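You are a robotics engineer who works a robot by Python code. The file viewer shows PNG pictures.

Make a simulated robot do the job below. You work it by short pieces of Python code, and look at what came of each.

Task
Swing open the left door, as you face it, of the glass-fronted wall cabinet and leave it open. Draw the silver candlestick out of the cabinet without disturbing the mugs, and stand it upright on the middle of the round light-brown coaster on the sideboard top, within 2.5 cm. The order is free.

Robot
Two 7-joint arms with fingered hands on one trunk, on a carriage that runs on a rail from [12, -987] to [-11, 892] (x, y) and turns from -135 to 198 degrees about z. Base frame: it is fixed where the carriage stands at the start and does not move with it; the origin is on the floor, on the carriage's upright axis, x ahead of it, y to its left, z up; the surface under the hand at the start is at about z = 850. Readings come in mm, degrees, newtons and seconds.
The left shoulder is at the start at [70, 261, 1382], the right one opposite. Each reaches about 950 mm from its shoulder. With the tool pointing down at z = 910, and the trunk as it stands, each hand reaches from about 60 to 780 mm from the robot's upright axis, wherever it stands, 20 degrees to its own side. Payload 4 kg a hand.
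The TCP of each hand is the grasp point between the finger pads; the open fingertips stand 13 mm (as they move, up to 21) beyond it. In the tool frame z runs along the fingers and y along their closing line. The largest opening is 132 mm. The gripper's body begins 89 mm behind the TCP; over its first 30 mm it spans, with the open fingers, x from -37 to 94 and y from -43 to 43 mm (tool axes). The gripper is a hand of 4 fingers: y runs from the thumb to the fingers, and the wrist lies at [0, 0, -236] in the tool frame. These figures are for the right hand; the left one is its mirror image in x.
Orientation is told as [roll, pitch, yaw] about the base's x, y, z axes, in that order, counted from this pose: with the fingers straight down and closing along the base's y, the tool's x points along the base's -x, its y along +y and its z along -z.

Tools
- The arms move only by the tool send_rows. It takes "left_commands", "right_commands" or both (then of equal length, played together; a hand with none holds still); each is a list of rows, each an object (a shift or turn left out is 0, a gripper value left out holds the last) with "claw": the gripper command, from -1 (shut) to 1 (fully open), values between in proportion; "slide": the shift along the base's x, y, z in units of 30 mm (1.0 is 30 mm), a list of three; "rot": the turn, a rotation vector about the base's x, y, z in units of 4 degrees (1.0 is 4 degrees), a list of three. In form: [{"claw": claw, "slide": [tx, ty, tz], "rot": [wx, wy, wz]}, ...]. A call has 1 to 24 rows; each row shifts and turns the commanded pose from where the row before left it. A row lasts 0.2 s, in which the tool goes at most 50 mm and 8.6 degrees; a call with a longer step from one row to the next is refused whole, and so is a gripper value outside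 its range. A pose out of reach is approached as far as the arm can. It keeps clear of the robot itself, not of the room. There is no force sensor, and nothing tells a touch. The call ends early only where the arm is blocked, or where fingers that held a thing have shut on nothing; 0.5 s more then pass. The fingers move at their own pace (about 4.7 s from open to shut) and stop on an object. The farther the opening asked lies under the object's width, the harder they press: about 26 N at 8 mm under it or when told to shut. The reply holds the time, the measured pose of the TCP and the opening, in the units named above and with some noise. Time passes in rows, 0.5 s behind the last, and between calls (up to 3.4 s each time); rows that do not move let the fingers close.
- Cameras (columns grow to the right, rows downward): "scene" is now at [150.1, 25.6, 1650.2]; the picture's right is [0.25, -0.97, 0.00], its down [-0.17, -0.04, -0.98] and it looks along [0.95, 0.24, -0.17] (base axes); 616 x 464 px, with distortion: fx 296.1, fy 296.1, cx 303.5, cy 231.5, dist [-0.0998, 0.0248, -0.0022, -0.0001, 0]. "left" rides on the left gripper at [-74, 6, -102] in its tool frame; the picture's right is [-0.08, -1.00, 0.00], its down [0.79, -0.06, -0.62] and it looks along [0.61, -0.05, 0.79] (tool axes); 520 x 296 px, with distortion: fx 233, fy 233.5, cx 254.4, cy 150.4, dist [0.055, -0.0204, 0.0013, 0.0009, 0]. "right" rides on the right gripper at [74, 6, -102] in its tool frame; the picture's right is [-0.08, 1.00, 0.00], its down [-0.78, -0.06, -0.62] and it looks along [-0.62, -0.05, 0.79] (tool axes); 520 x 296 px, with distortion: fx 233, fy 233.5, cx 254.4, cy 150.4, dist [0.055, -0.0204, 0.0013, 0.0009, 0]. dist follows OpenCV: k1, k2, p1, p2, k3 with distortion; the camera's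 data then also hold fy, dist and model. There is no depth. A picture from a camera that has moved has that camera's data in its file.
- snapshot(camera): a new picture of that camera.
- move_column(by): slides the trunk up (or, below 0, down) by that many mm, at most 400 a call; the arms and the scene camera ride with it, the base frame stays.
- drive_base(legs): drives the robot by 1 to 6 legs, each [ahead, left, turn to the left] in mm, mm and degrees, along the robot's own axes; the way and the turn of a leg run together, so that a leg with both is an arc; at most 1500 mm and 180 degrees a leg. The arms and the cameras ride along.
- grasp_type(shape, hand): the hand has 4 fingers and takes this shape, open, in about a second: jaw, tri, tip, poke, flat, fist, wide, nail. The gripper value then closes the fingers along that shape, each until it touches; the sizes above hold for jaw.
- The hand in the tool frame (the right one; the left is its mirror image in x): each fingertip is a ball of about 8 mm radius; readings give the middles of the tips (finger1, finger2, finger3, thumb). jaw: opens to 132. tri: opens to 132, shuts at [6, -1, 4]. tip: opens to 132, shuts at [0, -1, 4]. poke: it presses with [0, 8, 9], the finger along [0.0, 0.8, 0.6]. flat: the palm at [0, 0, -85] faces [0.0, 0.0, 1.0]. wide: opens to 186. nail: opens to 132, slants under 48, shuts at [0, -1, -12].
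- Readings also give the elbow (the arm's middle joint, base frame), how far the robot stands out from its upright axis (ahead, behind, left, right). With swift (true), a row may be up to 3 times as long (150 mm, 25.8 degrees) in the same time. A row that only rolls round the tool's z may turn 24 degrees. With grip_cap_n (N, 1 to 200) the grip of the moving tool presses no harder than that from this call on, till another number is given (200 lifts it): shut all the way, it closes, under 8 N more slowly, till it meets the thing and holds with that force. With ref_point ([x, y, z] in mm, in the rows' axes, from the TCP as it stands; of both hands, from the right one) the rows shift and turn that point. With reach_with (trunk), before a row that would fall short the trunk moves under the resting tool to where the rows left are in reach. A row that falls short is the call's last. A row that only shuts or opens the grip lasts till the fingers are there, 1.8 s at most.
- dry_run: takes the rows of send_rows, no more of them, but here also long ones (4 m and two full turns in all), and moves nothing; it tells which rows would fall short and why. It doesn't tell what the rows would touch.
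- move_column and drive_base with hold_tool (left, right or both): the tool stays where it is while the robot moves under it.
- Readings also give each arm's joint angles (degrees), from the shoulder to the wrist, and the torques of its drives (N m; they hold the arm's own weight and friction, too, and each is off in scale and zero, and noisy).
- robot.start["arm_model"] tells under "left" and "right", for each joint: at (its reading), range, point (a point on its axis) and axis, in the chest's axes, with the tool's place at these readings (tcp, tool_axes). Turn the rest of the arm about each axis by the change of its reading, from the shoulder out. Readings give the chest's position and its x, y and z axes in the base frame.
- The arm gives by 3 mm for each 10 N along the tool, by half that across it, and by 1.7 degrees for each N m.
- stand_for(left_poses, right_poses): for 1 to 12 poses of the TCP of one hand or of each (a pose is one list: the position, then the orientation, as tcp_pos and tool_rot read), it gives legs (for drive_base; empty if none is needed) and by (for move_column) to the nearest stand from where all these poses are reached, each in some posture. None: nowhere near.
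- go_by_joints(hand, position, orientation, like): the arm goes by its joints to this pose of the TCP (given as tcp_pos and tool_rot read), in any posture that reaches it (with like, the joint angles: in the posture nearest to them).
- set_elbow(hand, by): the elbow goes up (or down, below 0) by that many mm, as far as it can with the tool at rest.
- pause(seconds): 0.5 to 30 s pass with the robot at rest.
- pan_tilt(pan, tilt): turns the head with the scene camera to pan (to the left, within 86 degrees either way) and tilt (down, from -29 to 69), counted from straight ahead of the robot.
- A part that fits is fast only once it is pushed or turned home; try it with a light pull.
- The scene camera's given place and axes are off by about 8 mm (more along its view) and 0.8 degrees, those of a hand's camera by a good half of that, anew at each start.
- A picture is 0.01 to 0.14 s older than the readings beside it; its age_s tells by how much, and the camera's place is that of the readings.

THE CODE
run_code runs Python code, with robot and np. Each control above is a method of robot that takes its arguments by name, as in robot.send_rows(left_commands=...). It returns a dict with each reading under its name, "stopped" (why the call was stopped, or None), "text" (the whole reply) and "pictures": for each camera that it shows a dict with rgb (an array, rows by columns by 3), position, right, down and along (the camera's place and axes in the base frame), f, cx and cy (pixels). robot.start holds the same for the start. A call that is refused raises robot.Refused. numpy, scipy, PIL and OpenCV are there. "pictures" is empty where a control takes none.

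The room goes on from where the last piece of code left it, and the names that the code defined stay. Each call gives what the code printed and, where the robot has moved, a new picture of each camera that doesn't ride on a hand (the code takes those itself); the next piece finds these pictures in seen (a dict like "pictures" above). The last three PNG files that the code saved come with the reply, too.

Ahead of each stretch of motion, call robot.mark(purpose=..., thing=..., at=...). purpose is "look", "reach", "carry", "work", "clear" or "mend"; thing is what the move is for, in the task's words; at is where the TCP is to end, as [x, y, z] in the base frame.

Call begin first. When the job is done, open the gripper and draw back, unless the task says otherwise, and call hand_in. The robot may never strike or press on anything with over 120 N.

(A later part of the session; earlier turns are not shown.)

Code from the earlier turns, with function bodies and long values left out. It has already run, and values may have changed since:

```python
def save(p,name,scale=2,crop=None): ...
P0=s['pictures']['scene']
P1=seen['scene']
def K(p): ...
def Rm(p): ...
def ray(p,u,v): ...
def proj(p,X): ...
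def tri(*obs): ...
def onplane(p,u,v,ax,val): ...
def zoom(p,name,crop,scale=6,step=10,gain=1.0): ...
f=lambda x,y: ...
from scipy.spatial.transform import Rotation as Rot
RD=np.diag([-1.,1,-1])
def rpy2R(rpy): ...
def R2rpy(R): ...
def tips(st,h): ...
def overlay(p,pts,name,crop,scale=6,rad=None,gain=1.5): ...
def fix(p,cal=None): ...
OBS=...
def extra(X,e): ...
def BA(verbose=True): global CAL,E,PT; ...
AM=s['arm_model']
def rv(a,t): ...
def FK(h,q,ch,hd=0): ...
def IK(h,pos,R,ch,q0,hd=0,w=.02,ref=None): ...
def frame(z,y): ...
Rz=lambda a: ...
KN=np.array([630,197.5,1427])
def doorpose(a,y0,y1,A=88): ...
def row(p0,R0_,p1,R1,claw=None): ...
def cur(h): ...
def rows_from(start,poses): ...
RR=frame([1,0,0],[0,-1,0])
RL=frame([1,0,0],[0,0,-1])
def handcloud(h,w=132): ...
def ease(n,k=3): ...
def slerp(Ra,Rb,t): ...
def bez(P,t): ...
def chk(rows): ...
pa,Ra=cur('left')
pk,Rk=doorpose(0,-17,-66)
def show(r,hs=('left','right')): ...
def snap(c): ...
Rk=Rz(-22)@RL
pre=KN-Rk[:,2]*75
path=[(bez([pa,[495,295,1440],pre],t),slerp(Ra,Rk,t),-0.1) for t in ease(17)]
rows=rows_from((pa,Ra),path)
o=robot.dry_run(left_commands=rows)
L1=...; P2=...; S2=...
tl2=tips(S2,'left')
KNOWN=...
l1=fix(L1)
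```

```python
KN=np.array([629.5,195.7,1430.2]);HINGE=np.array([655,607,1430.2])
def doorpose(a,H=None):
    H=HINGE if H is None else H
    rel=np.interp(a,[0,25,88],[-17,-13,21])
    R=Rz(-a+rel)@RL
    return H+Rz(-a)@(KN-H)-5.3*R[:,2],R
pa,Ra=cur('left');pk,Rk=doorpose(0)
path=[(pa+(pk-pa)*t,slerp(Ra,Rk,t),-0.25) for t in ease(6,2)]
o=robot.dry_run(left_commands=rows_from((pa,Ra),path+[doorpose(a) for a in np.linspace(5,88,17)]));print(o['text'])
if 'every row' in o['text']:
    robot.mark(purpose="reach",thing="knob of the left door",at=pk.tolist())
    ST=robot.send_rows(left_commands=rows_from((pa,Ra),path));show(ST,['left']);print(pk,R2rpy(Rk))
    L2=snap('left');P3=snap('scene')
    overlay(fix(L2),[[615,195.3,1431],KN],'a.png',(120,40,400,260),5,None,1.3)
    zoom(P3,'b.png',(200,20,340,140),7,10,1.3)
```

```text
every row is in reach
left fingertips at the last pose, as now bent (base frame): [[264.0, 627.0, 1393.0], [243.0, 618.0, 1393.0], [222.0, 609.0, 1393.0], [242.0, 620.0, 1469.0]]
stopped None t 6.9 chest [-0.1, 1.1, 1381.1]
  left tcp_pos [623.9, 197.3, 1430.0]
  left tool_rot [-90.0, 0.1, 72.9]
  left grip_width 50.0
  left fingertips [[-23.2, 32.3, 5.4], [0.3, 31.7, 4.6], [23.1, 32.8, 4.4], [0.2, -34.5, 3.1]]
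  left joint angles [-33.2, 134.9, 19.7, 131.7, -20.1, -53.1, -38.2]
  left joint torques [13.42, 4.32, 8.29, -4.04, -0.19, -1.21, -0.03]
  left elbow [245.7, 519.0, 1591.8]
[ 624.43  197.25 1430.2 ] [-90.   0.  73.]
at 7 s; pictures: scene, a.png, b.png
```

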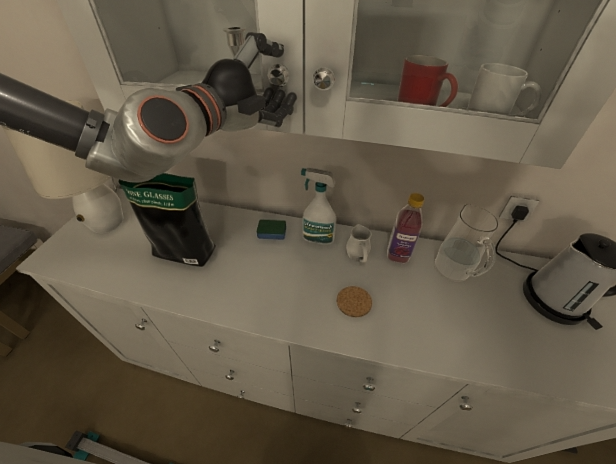

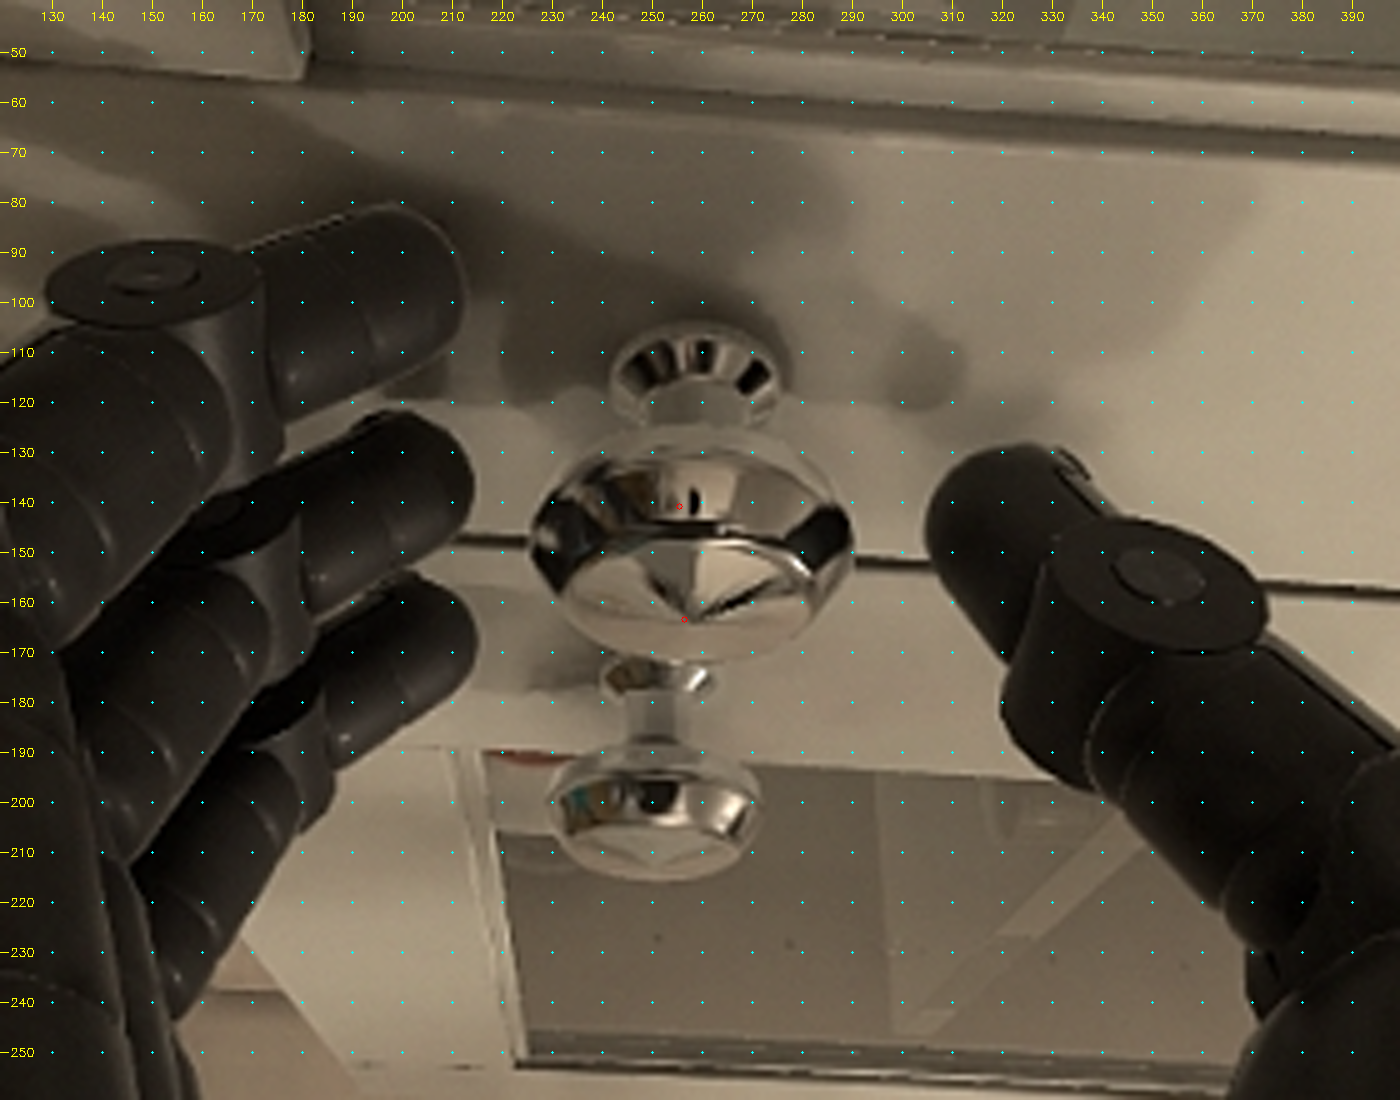

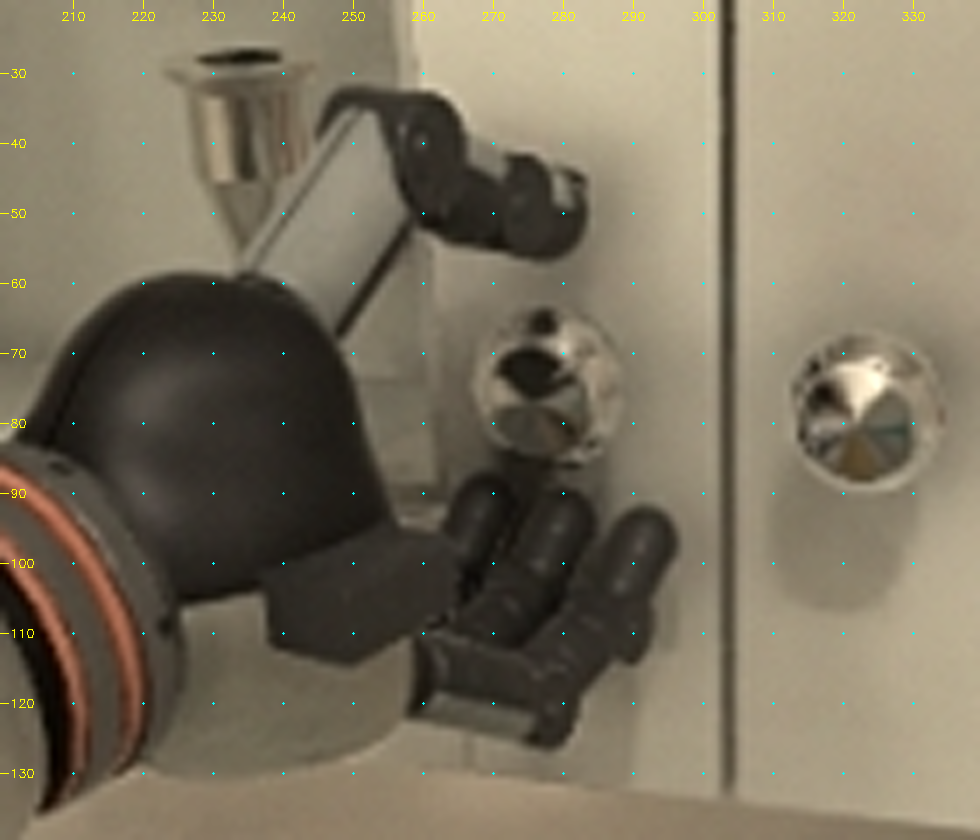

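```python
ST=robot.send_rows(left_commands=[{'claw':-1}],grip_cap_n=20);show(ST,['left'])
L3=snap('left');P3=snap('scene');S3=ST
overlay(fix(L3),[[615,195.3,1431],KN],'a.png',(120,40,400,260),4,None,1.3)
zoom(P3,'b.png',(200,20,340,140),6,10,1.3)
```

```text
stopped None t 9.8 chest [-0.3, 0.6, 1381.2]
  left tcp_pos [623.3, 196.7, 1430.6]
  left tool_rot [-90.2, 0.1, 73.1]
  left grip_width 17.9
  left fingertips [[-22.8, -0.3, 1.4], [0.1, 23.9, 5.3], [23.4, 4.3, 4.3], [-0.2, -20.1, 2.8]]
  left joint angles [-33.3, 134.9, 19.7, 131.5, -20.2, -53.3, -38.0]
  left joint torques [12.08, 4.27, 5.94, -3.41, 0.34, -0.57, -0.09]
  left elbow [242.0, 517.8, 1590.4]
at 10 s; pictures: scene, a.png, b.png
```

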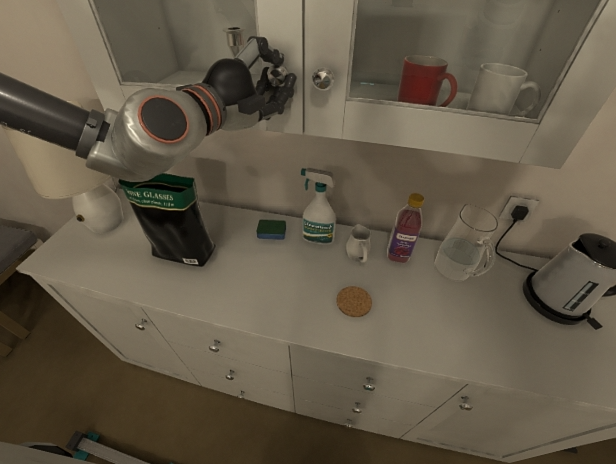

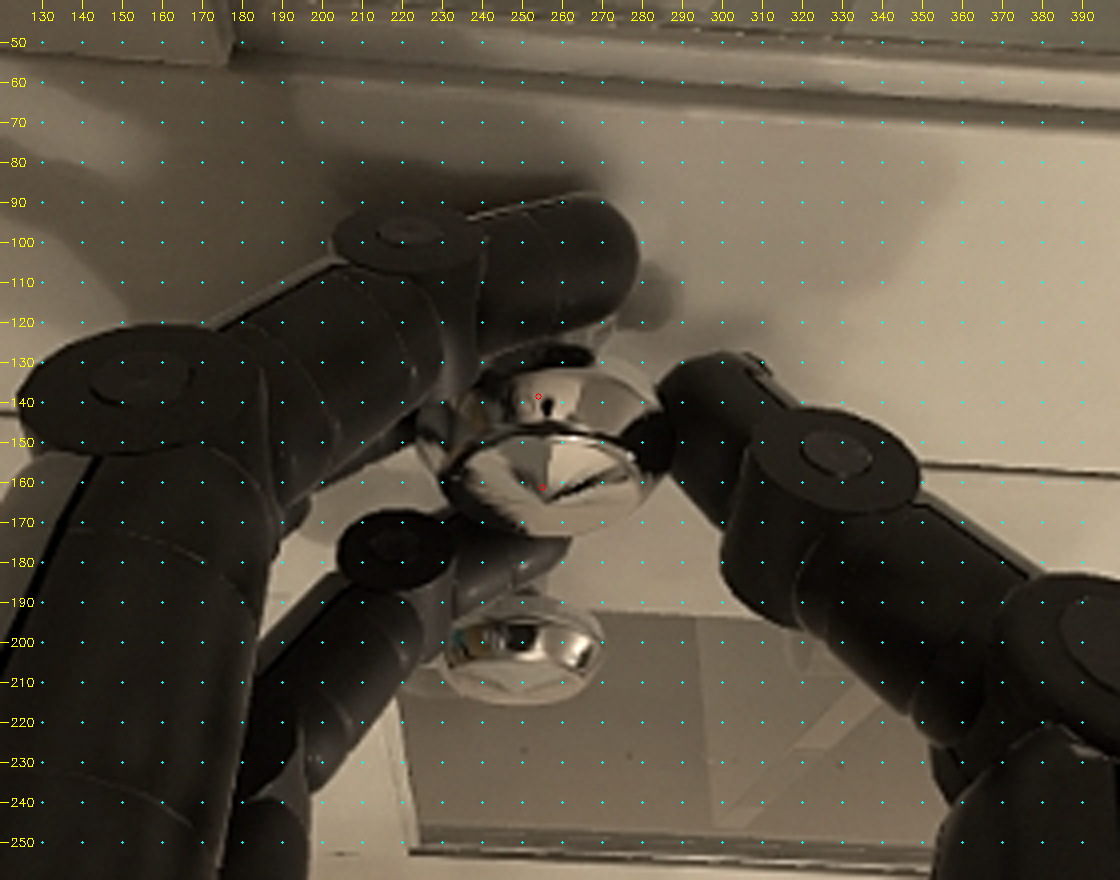

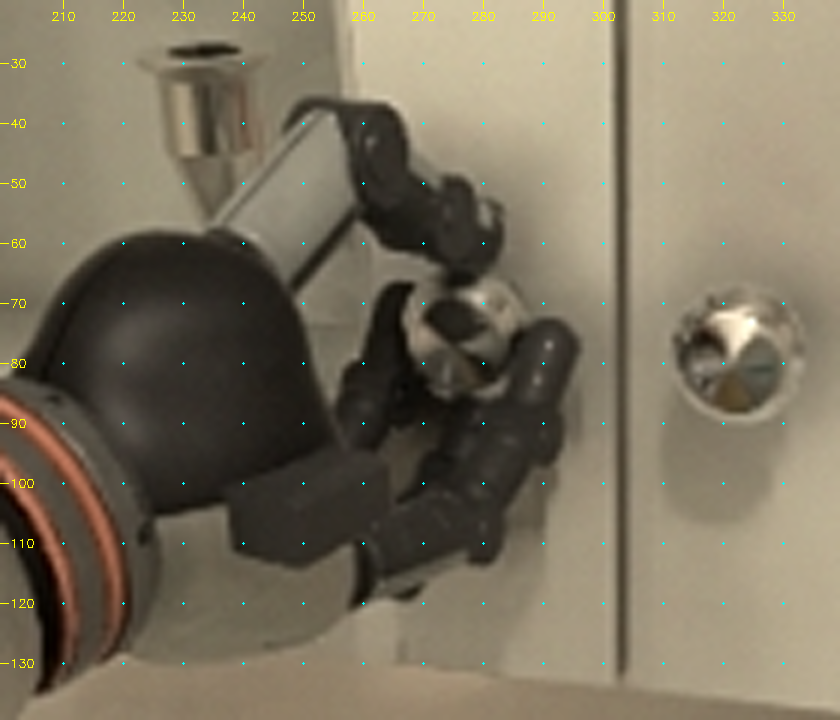

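```python
angs=[.7,2,4,7,10,13.5,17,20.5,24,27,29,30]
rows=rows_from(doorpose(0),[doorpose(a) for a in angs]);o=robot.dry_run(left_commands=rows);print(chk(rows),o['text'])
if 'every row' in o['text']:
    robot.mark(purpose="work",thing="left door of the wall cabinet",at=doorpose(30)[0].tolist())
    ST=robot.send_rows(left_commands=rows);show(ST,['left']);print(doorpose(30)[0],R2rpy(doorpose(30)[1]))
    L4=snap('left');P4=snap('scene');S4=ST
    zoom(L4,'a.png',(0,0,520,296),3,10,1.3)
    zoom(P4,'b.png',(0,0,340,240),4.5,10,1.3)
```

```text
(12, np.float64(25.1), np.float64(2.9)) every row is in reach
left fingertips at the last pose, as now bent (base frame): [[439.0, 284.0, 1430.0], [427.0, 264.0, 1406.0], [411.0, 247.0, 1426.0], [425.0, 266.0, 1451.0]]
stopped None t 13.3 chest [-2.2, -2.9, 1382.1]
  left tcp_pos [418.6, 261.6, 1432.3]
  left tool_rot [-89.9, -0.6, 49.4]
  left grip_width 17.5
  left fingertips [[-22.5, -1.9, 1.1], [0.1, 23.9, 5.3], [23.0, 1.5, 3.0], [-0.2, -20.1, 2.8]]
  left joint angles [107.7, 107.5, -100.9, 142.5, -55.7, 9.3, -32.7]
  left joint torques [-0.61, -1.41, 5.05, -8.15, 0.22, -0.75, 0.03]
  left elbow [-8.4, 626.5, 1352.3]
[ 423.22  266.98 1430.2 ] [-90.    0.   49.7]
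at 13 s; pictures: scene, a.png, b.png
```

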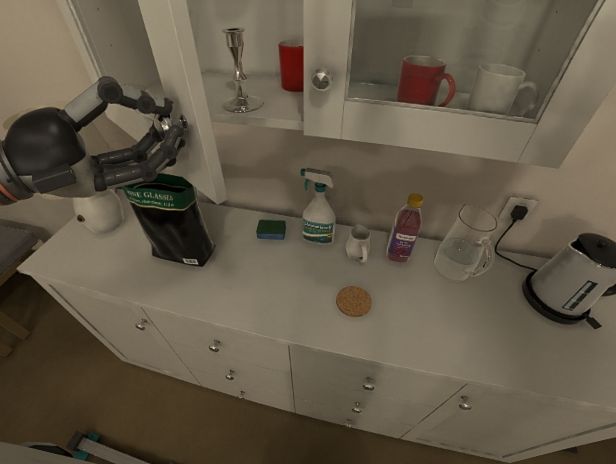

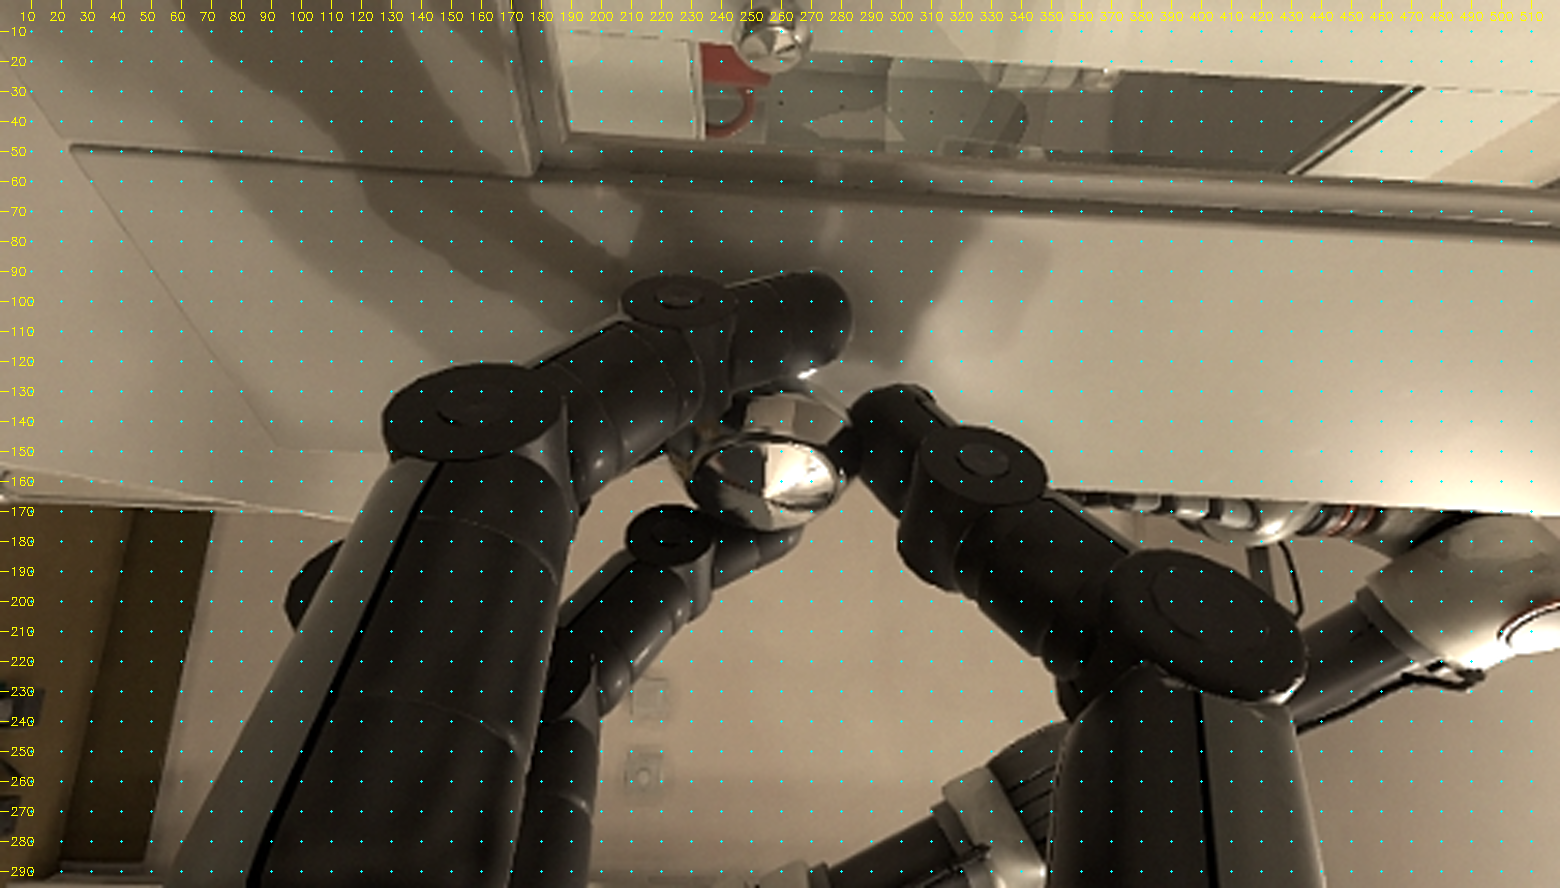

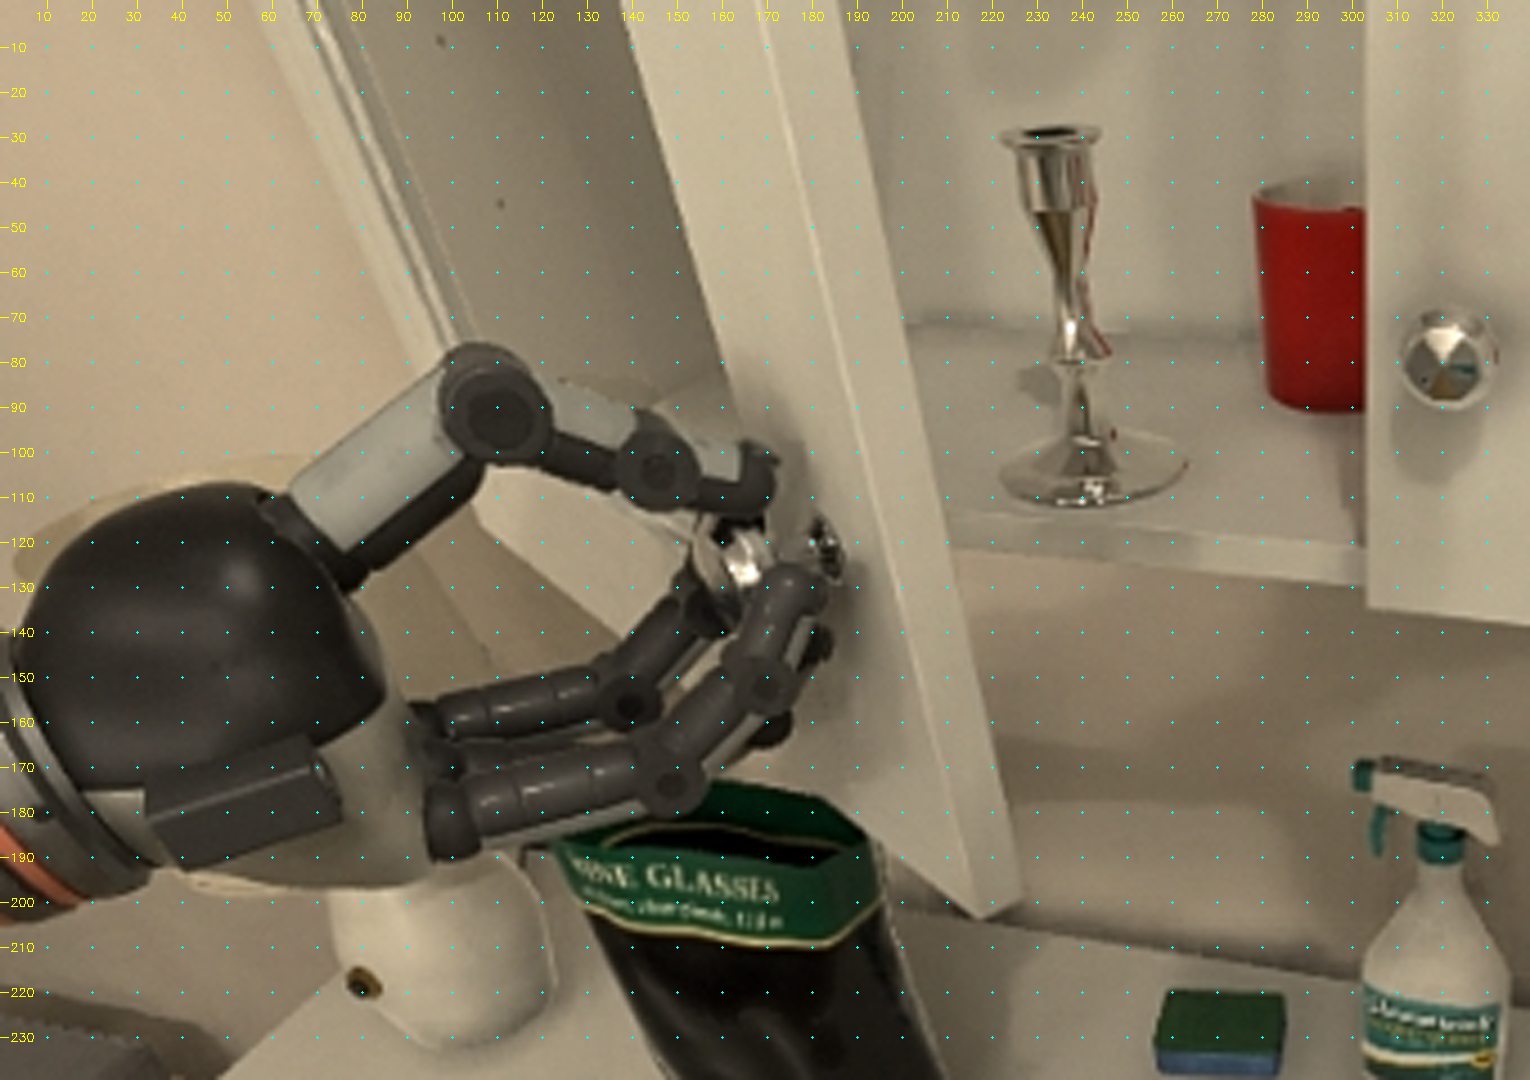

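```python
print(robot.dry_run(left_commands=[{'slide':[0,0,0]}])['text']);print(tips(ST,'left'))
p,R=doorpose(30);print(p+np.array(ST['left_fingertips'])@R.T)
p4=fix(P4);c=onplane(p4,217.5,203.8,2,1322.5);cb=onplane(p4,227,199,2,1322.5);print(c,cb,np.linalg.norm(c-cb),onplane(p4,106,115.5,2,1322.5))
c0=np.array([648.3,161.2])
for Hx in(635,640,644,650,655): print(Hx,np.linalg.norm(c[:2]-[Hx,609])-np.linalg.norm(c0-[Hx,609]))
print(P4['position'],P1['position'])
```

```text
every row is in reach
left fingertips at the last pose, as now bent (base frame): [[438.0, 284.0, 1432.0], [427.0, 264.0, 1406.0], [410.0, 248.0, 1429.0], [425.0, 266.0, 1451.0]]
[[ 434.07  277.95 1434.43]
 [ 422.69  258.29 1408.39]
 [ 405.92  242.2  1430.55]
 [ 420.75  259.75 1452.4 ]]
[[ 438.62  283.43 1432.1 ]
 [ 427.2   263.48 1406.3 ]
 [ 410.64  247.5  1428.7 ]
 [ 425.49  265.32 1450.3 ]]
[ 418.7  219.4 1322.5] [ 431.6  211.2 1322.5] 15.285614151874997 [ 648.1  615.2 1322.5]
635 -2.38120783064943
640 0.18764618547464806
644 2.232963016484973
650 5.283795671065377
655 7.809676321483266
[ 133.3   18.5 1589.6] [ 136.    22.  1589.6]
at 13 s; pictures: scene
```

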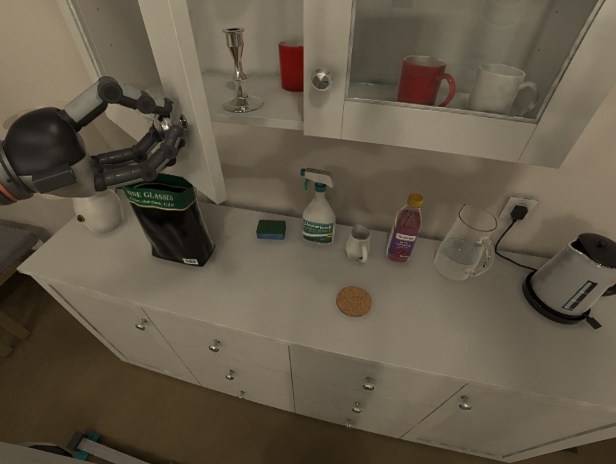

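```python
CMD=doorpose(30)
HINGE=np.array([642.5,609,1431.2]);KN=np.array([629,195.4,1431.2])
angs=[31.5,34,37.5,41.5,45.5,49.5,53.5,57.5,61,63.5,65]
rows=rows_from(CMD,[doorpose(a) for a in angs])
o=robot.dry_run(left_commands=rows_from(CMD,[doorpose(a) for a in angs+[69,73,77,81,84,86,88]]));print(chk(rows),o['text'])
o=robot.dry_run(left_commands=rows)
if 'every row' in o['text']:
    robot.mark(purpose="work",thing="left door of the wall cabinet",at=doorpose(65)[0].tolist())
    ST=robot.send_rows(left_commands=rows);show(ST,['left']);CMD=doorpose(65);print(CMD[0],R2rpy(CMD[1]))
    L5=snap('left');P5=snap('scene');S5=ST
    zoom(L5,'a.png',(0,0,520,296),2.5,10,1.3)
```

```text
(11, np.float64(28.9), np.float64(1.8)) every row is in reach
left fingertips at the last pose, as now bent (base frame): [[248.0, 621.0, 1433.0], [228.0, 609.0, 1407.0], [206.0, 602.0, 1430.0], [227.0, 611.0, 1452.0]]
stopped None t 16.0 chest [1.7, -0.1, 1381.9]
  left tcp_pos [259.7, 451.7, 1432.8]
  left tool_rot [-90.0, 0.3, 33.6]
  left grip_width 15.5
  left fingertips [[-22.7, -1.5, 2.1], [0.1, 19.8, 3.9], [23.2, -2.5, 2.3], [0.3, -19.8, 2.3]]
  left joint angles [129.4, 135.1, -99.9, 118.5, -23.9, 76.8, -59.9]
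  left joint torques [-5.49, -6.45, 6.17, 3.13, -0.37, 2.06, -0.06]
  left elbow [-111.8, 546.8, 1223.6]
[ 259.01  450.86 1431.2 ] [-90.     0.    33.59]
at 16 s; pictures: scene, a.png
```

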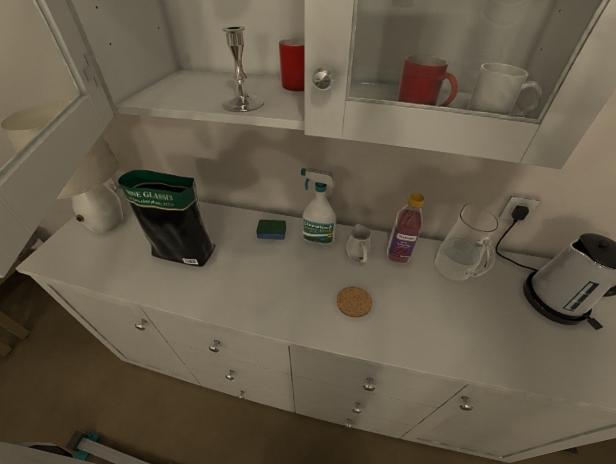

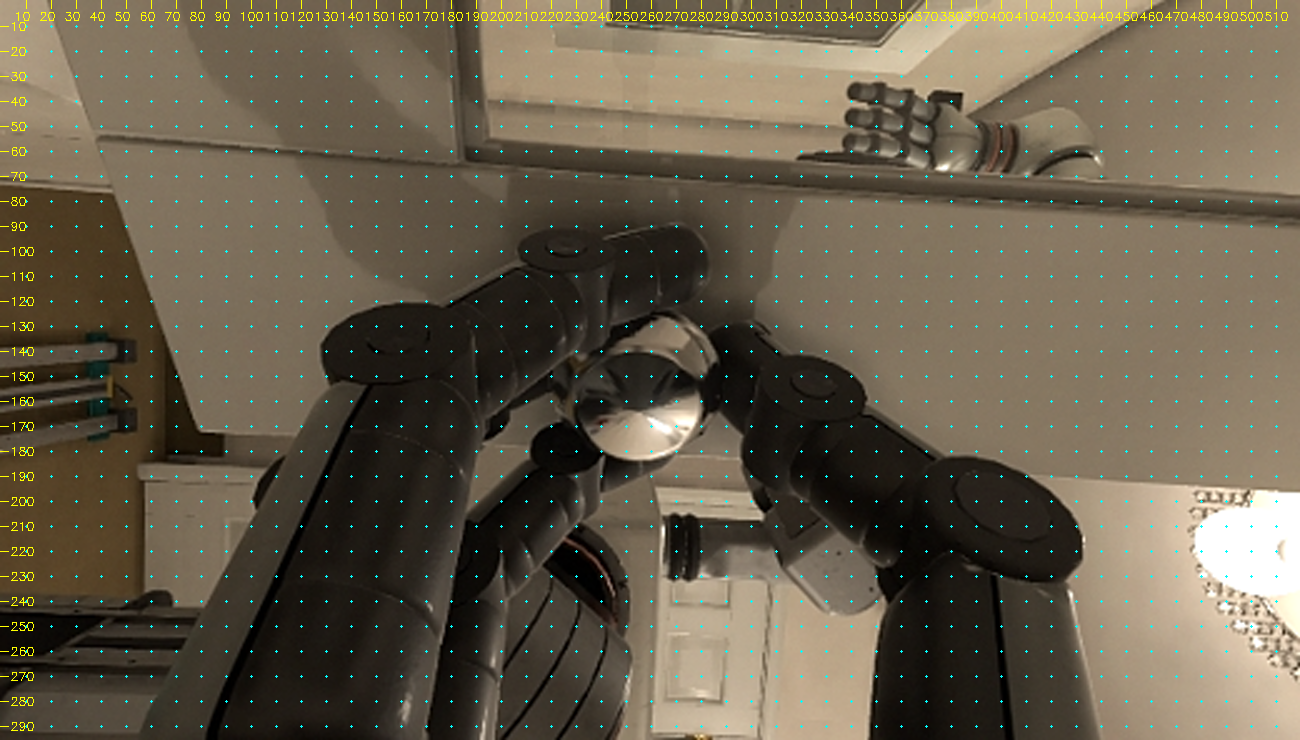

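```python
angs=[66.5,69,72.5,76.5,80.5,83.5,85.7,87]
rows=rows_from(CMD,[doorpose(a) for a in angs])
pe,Re=doorpose(87)
o=robot.dry_run(left_commands=rows_from(CMD,[doorpose(a) for a in angs]+[(pe-Re[:,2]*30+[-5,0,0],Rz(5)@Re),(pe+[-60,80,0],Rz(20)@Re)]));print(chk(rows),o['text'])
o=robot.dry_run(left_commands=rows)
if 'every row' in o['text']:
    robot.mark(purpose="work",thing="left door of the wall cabinet",at=pe.tolist())
    ST=robot.send_rows(left_commands=rows);show(ST);CMD=doorpose(87);print(CMD[0],R2rpy(CMD[1]))
    L6=snap('left');P6=snap('scene');S6=ST
    zoom(L6,'a.png',(0,0,520,296),2.5,20,1.3)
    zoom(P6,'b.png',(200,10,320,135),9,10,1.3)
```

```text
(8, np.float64(28.9), np.float64(1.8)) every row is in reach
left fingertips at the last pose, as now bent (base frame): [[184.0, 701.0, 1433.0], [169.0, 683.0, 1411.0], [151.0, 669.0, 1433.0], [168.0, 685.0, 1450.0]]
stopped None t 18.1 chest [0.3, -1.1, 1383.1]
  left tcp_pos [228.8, 604.6, 1434.1]
  left tool_rot [-90.5, -0.3, 22.1]
  left grip_width 14.1
  left fingertips [[-23.4, 0.0, 2.3], [-0.3, 20.8, 4.5], [23.0, -3.8, 0.0], [-0.3, -19.2, 2.8]]
  left joint angles [127.7, 120.8, -100.5, 80.6, -15.8, 108.9, -70.6]
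  left joint torques [-3.29, -7.52, 9.49, 1.23, 0.24, 1.03, 0.27]
  left elbow [-59.0, 597.2, 1275.7]
  right tcp_pos [480.6, -69.5, 1643.6]
  right tool_rot [0.1, 0.0, -0.1]
  right grip_width 132.0
  right fingertips [[23.0, 73.7, 4.9], [-0.2, 73.7, 5.7], [-22.9, 74.1, 4.8], [0.1, -75.0, 4.4]]
  right joint angles [154.8, 2.2, -113.6, 53.4, 153.4, -115.2, -37.9]
  right joint torques [14.22, 3.74, 1.49, -6.3, -0.78, 0.11, 0.11]
  right elbow [241.6, -249.2, 1714.4]
[ 226.65  605.7  1431.2 ] [-90.     0.    23.46]
at 18 s; pictures: scene, a.png, b.png
```

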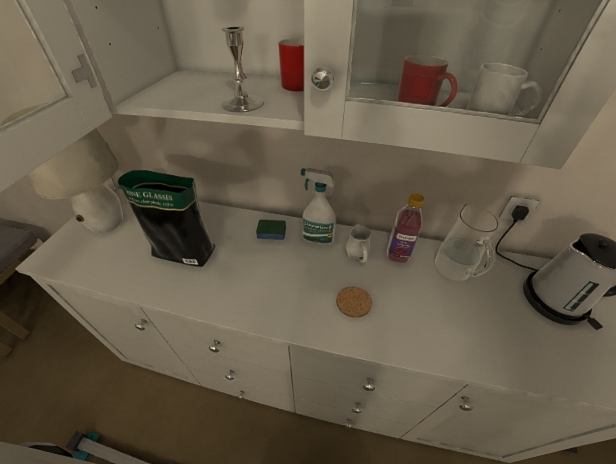

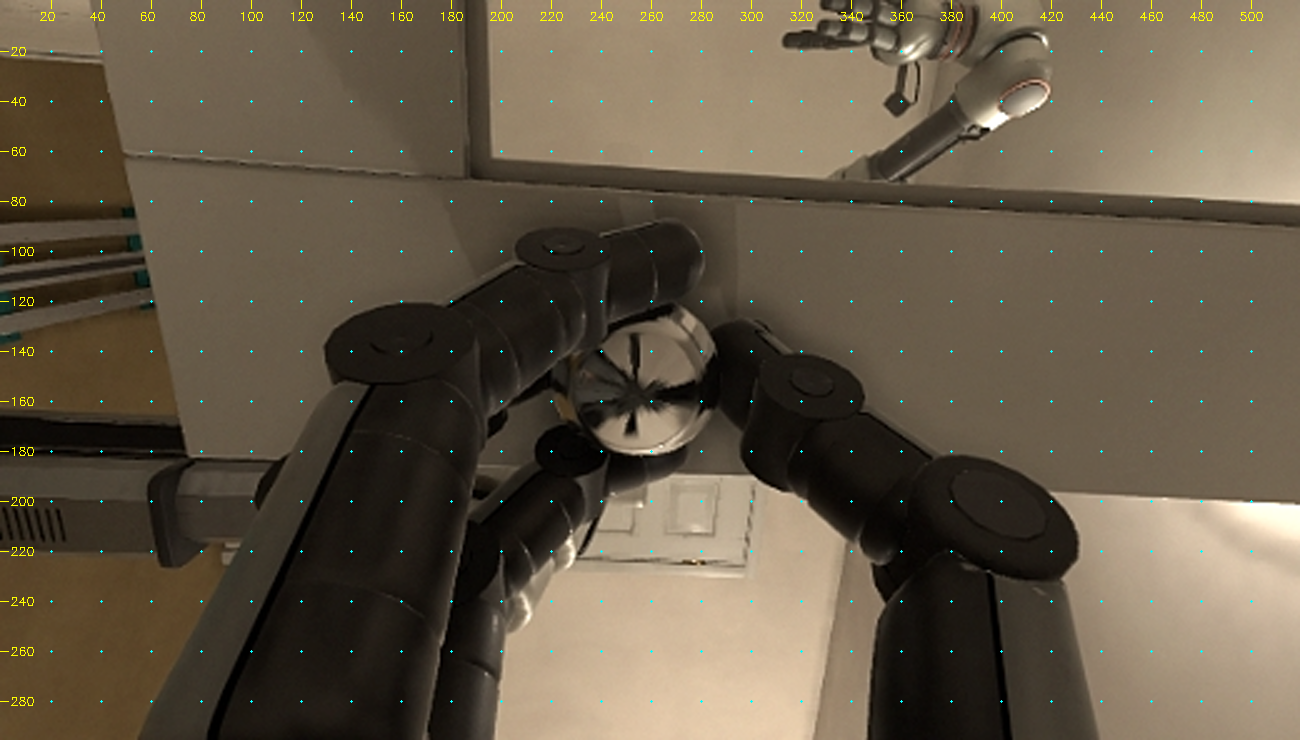

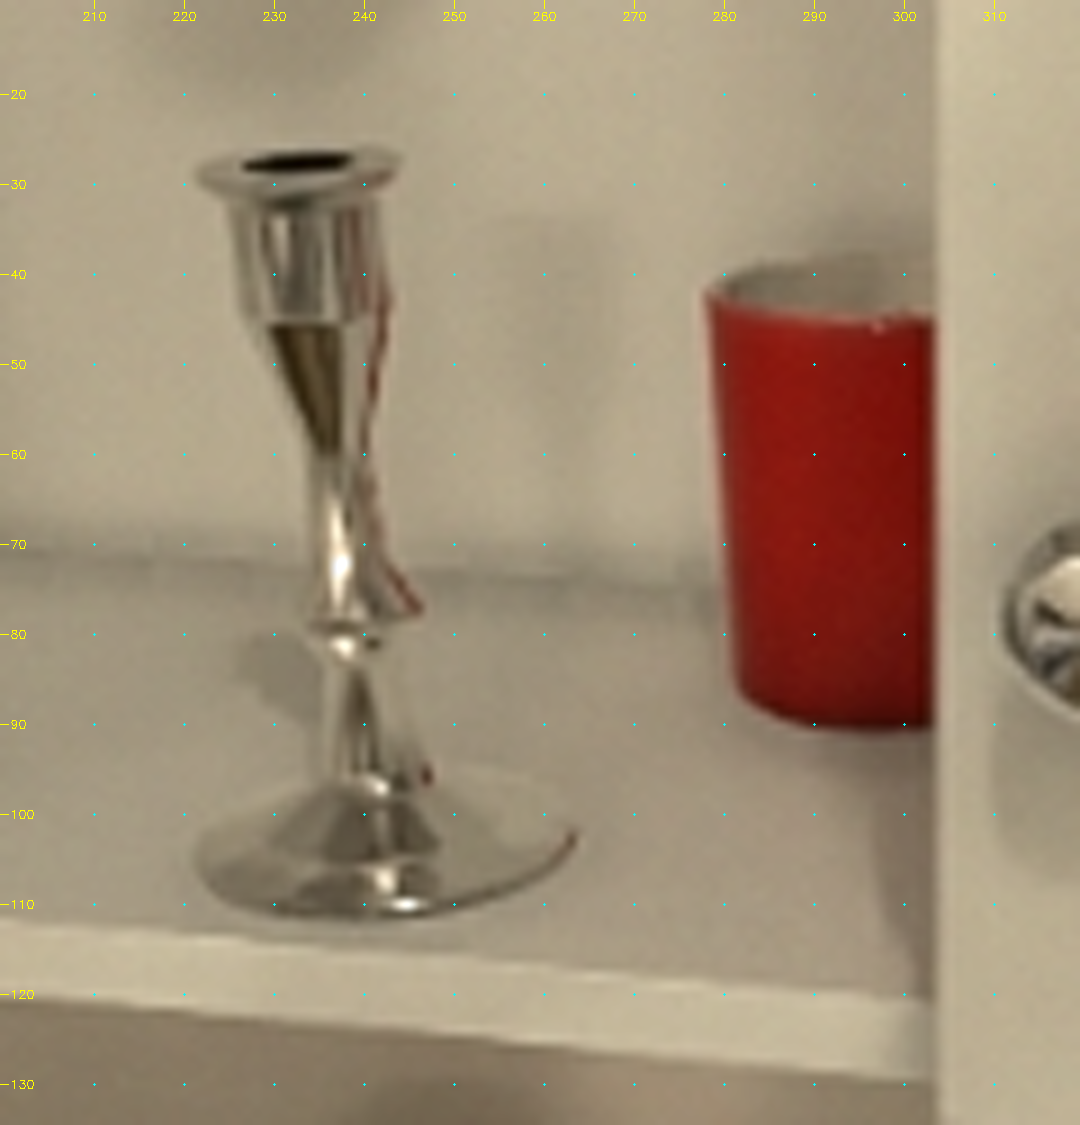

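```python
pe,Re=CMD;pend=pe+[-75,85,0]
path=[(pe,Re,0.0)]+[(bez([pe,pe-Re[:,2]*55,pend],t),Rz(22*t*t)@Re) for t in ease(6,3)]
rows=rows_from(CMD,path);rows[0]={'claw':0.0}
o=robot.dry_run(left_commands=rows);print(chk(rows[1:]),o['text'])
if 'every row' in o['text']:
    robot.mark(purpose="clear",thing="knob of the left door",at=pend.tolist())
    ST=robot.send_rows(left_commands=rows[:1]);print(ST['left_grip_width'],ST['left_fingertips'])
    if ST['left_grip_width']>50:
        ST=robot.send_rows(left_commands=rows[1:]);show(ST,['left'])
    L7=snap('left');P7=snap('scene');save(L7,'a.png',2)
    p7=fix(P7);p6=fix(P6)
    print('floor front top',onplane(p6,250,116.5,0,666),'bottom',onplane(p6,250,125,0,666))
    for zf in (1340,1343):
        print('foot',onplane(p6,242.3,103,2,zf+2),onplane(p6,221,105,2,zf+2),onplane(p6,263.7,101.5,2,zf+2),onplane(p6,241,111.5,2,zf),'mug',onplane(p6,297,90.7,2,zf),onplane(p6,281,84,2,zf),'back',onplane(p6,260,73.5,2,zf))
    for v,u in [(28,232.7),(45,234.7),(60,236.7),(70,237.7),(78,239.3),(83,239.5),(95,241)]: print(v,onplane(p6,u,v,0,722))
    print('shelf',onplane(fix(P0),243,218,0,675),onplane(fix(P0),243,205.5,0,935),onplane(fix(P0),243,226,0,675))
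```

```text
(6, np.float64(29.0), np.float64(6.9)) every row is in reach
left fingertips at the last pose, as now bent (base frame): [[169.0, 706.0, 1432.0], [155.0, 688.0, 1410.0], [135.0, 675.0, 1435.0], [153.0, 689.0, 1450.0]]
67.0 [[-23.6, 40.8, 6.0], [0.0, 40.5, 5.9], [23.5, 41.1, 5.1], [0.2, -42.9, 3.6]]
stopped None t 21.6 chest [0.1, -0.3, 1381.8]
  left tcp_pos [150.3, 690.1, 1431.3]
  left tool_rot [-90.0, 0.1, 45.4]
  left grip_width 66.3
  left fingertips [[-23.6, 40.8, 6.0], [0.0, 40.5, 5.9], [23.5, 41.1, 5.1], [0.2, -42.9, 3.6]]
  left joint angles [122.7, 128.1, -84.9, 68.5, -24.2, 109.6, -68.7]
  left joint torques [-6.85, -8.95, 7.45, 4.05, 0.55, -0.56, -0.14]
  left elbow [-106.4, 571.5, 1272.5]
floor front top [ 666.   269.6 1338. ] bottom [ 666.   271.8 1320.4]
foot [ 718.9  307.9 1342. ] [ 699.6  347.5 1342. ] [ 736.5  266.8 1342. ] [ 680.7  294.6 1340. ] mug [ 823.   217.9 1340. ] [ 860.3  268.1 1340. ] back [ 931.4  348.9 1340. ]
foot [ 711.5  304.3 1345. ] [ 692.4  343.4 1345. ] [ 728.9  263.7 1345. ] [ 673.9  291.2 1343. ] mug [ 814.3  215.5 1343. ] [ 851.1  265.  1343. ] back [ 921.3  344.8 1343. ]
28 [ 722.   309.3 1479.1]
45 [ 722.   309.6 1450.9]
60 [ 722.   309.4 1424.7]
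70 [ 722.   310.1 1406.3]
78 [ 722.   308.8 1391.2]
83 [ 722.   309.8 1381.5]
95 [ 722.   310.  1357.4]
shelf [ 675.   283.8 1580.3] [ 935.   409.2 1583.4] [ 675.   284.4 1565.1]
at 22 s; pictures: scene, a.png
```

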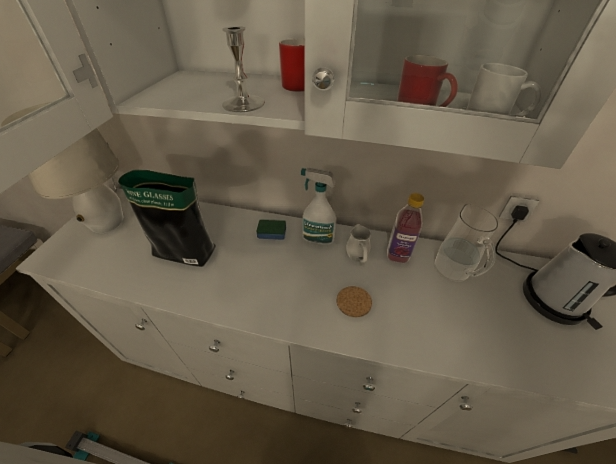

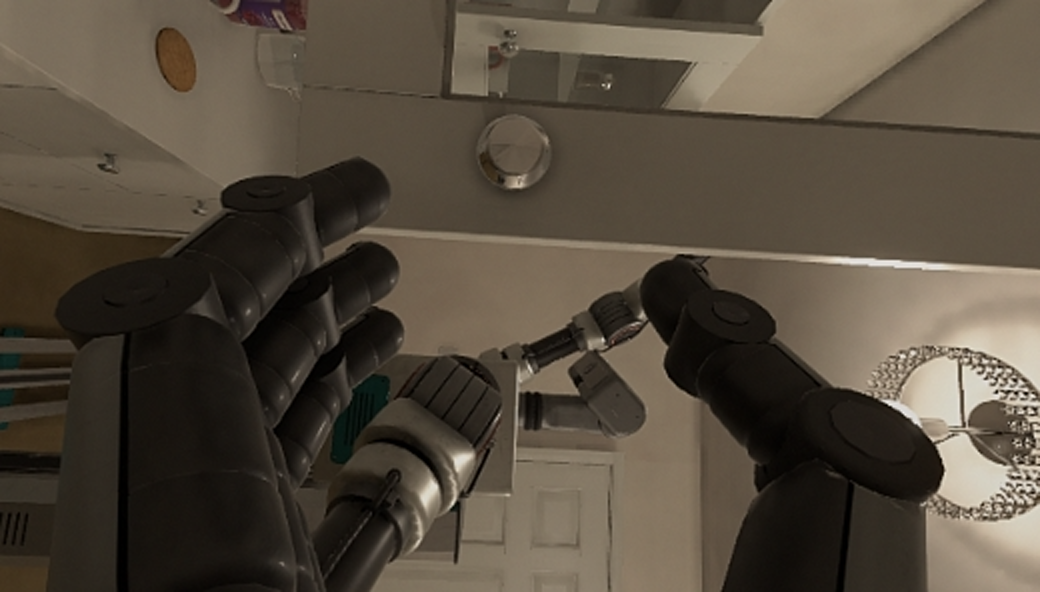

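```python
CS=np.array([723,310,1416.]);CO=np.array([625,6,854+77.5])
def RG(yaw,pitch=8): return Rz(yaw)@rv([0,1,0],pitch)@RR
Rg=RG(30);dirh=Rz(30)@[1,0,0];preC=CS-dirh*110
ch=ST['chest position'];q0=np.array(ST['right_joint angles'])
rng=np.random.default_rng(0);rg=np.array(AM['right']['range'])
sols=[]
for i in range(30):
    qi=q0 if i==0 else rng.uniform(rg[:,0],rg[:,1])
    q,e=IK('right',preC,Rg,ch,qi,ref=q0,w=.05)
    if e<1 and not any(np.abs(q-x).max()<15 for x in sols):
        sols.append(q);print(q.round(0),FK('right',q,ch)[2][3].round(0))
pa,Ra=cur('right')
w=Rot.from_matrix(Rg@Ra.T).as_rotvec();ang=np.degrees(np.linalg.norm(w));ax=w/np.linalg.norm(w);print(ang,ax)
rest=[(CS,Rg),(CS+[0,0,15]-dirh*170,Rg),([560,60,1150],RG(25)),(CO,RG(20))]
for A in (ang,ang-360):
    path=[(bez([pa,[500,120,1450],preC],t),rv(ax,A*t)@Ra) for t in np.linspace(0,1,13)[1:]]
    print(A,[ (R[:,2]).round(1).tolist() for p,R in path[1::2]]);print(robot.dry_run(right_commands=rows_from((pa,Ra),path+rest))['text'].split('\n')[0])
```

```text
[ 69. -14. -69.  91.  -4. -72. 151.] [ 406. -145. 1266.]
[ 120.   -8. -100.   85. -146.   57.    7.] [ 390. -177. 1556.]
[ 133.  -15. -115.   84. -140.   49.   24.] [ 335. -138. 1615.]
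157.4640257003451 [ 0.65  0.17 -0.74]
157.4640257003451 [[-0.0, 0.3, -1.0], [0.0, 0.6, -0.8], [0.2, 0.7, -0.6], [0.4, 0.8, -0.4], [0.7, 0.7, -0.3], [0.9, 0.5, -0.1]]
right hand would fall short: row 10, 11, 12, 13, 14, 15, 16 (row 10: the arm would meet the robot's body; short by 23.0 mm and 10.0 degrees; another posture of the arm reaches the last pose; with reach_with the robot looks for a place from which the rows are in reach)
-202.5359742996549 [[0.2, -0.3, -0.9], [0.5, -0.5, -0.7], [0.7, -0.5, -0.5], [0.9, -0.2, -0.2], [1.0, 0.1, -0.1], [0.9, 0.5, -0.1]]
right hand would fall short: row 5 (row 5: the arm would meet the robot's body; short by 30.0 mm and 13.0 degrees; another posture of the arm reaches the last pose; with reach_with the robot looks for a place from which the rows are in reach)
at 22 s; pictures: scene
```

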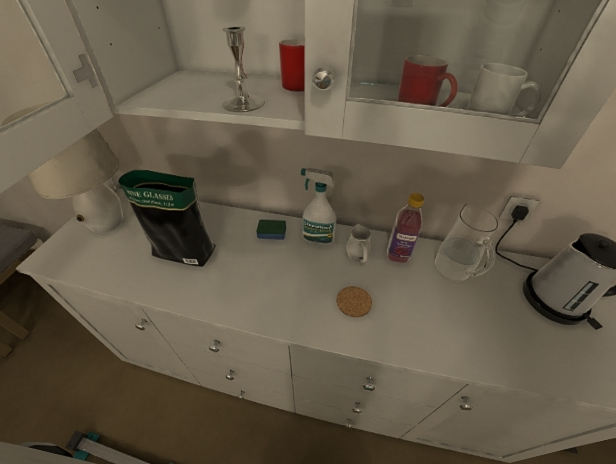

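```python
pa,Ra=cur('right');wa=pa-236*Ra[:,2];wb=preC-236*Rg[:,2]
def reachpose(t):
    hd=45-15*t;pit=90-82*t
    B=lambda hd,pit:Rz(hd)@rv([0,1,0],pit)@RR
    r0=np.degrees(Rot.from_matrix(B(45,90).T@RD).as_rotvec()[2])
    r0=r0-360*np.sign(r0)
    R=B(hd,pit)@rv([0,0,1],r0*(1-t))
    w=bez([wa,[430,20,1640],wb],t)
    return w+236*R[:,2],R
def clearance(p,R,w=132):
    C=p+handcloud('right',w)@R.T
    def dbox(lo,hi): return np.linalg.norm(np.maximum(np.maximum(np.array(lo)-C,C-np.array(hi)),0),axis=1).min().round()
    return dict(rdoor=dbox([646,-292,1320],[668,160,1820]),knob=dbox([614,106,1414],[648,140,1448]),shelf=dbox([666,-292,1565],[940,610,1820]),floor=dbox([666,-292,1320],[940,610,1339]),cand=dbox([680,266,1339],[767,354,1480]))
ts=ease(30,3)
path=[reachpose(t)+(0.0,) for t in ts]
for p,R,c in path[1::2]: print(p.round(),R[:,2].round(2),[float(x) for x in clearance(p,R).values()])
rows=rows_from((pa,Ra),path);print(chk(rows))
print(robot.dry_run(right_commands=rows[:24])['text'])
print(robot.dry_run(right_commands=rows_from((pa,Ra),path[1::2]+rest))['text'])
```

```text
[ 484.  -55. 1628.] [ 0.04  0.04 -1.  ] [113.0, 208.0, 133.0, 309.0, 318.0]
[ 495.  -25. 1596.] [ 0.11  0.1  -0.99] [105.0, 186.0, 125.0, 265.0, 291.0]
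[ 507.    4. 1568.] [ 0.19  0.17 -0.97] [74.0, 170.0, 96.0, 230.0, 272.0]
[ 519.   32. 1542.] [ 0.26  0.23 -0.94] [48.0, 142.0, 75.0, 202.0, 259.0]
[ 532.   59. 1520.] [ 0.34  0.29 -0.9 ] [28.0, 100.0, 64.0, 183.0, 238.0]
[ 545.   85. 1499.] [ 0.41  0.34 -0.85] [15.0, 72.0, 56.0, 173.0, 190.0]
[ 558.  109. 1482.] [ 0.49  0.38 -0.79] [4.0, 59.0, 52.0, 170.0, 147.0]
[ 570.  133. 1467.] [ 0.55  0.42 -0.72] [0.0, 60.0, 52.0, 139.0, 109.0]
[ 582.  155. 1454.] [ 0.62  0.45 -0.65] [29.0, 57.0, 59.0, 102.0, 80.0]
[ 593.  176. 1444.] [ 0.68  0.47 -0.56] [39.0, 41.0, 69.0, 68.0, 62.0]
[ 603.  196. 1435.] [ 0.73  0.49 -0.48] [7.0, 16.0, 67.0, 48.0, 54.0]
[ 612.  214. 1428.] [ 0.78  0.5  -0.38] [0.0, 2.0, 72.0, 41.0, 62.0]
[ 619.  232. 1422.] [ 0.82  0.5  -0.29] [5.0, 0.0, 78.0, 19.0, 70.0]
[ 625.  247. 1418.] [ 0.85  0.5  -0.19] [0.0, 18.0, 89.0, 31.0, 75.0]
[ 628.  255. 1416.] [ 0.86  0.5  -0.14] [7.0, 29.0, 98.0, 41.0, 72.0]
(30, np.float64(22.5), np.float64(8.5))
every row is in reach
right fingertips at the last pose, as now bent (base frame): [[645.0, 151.0, 1398.0], [632.0, 160.0, 1382.0], [618.0, 169.0, 1366.0], [601.0, 275.0, 1471.0]]
every row is in reach
right fingertips at the last pose, as now bent (base frame): [[659.0, -60.0, 953.0], [656.0, -61.0, 931.0], [653.0, -62.0, 908.0], [604.0, 78.0, 931.0]]
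at 22 s; pictures: scene
```

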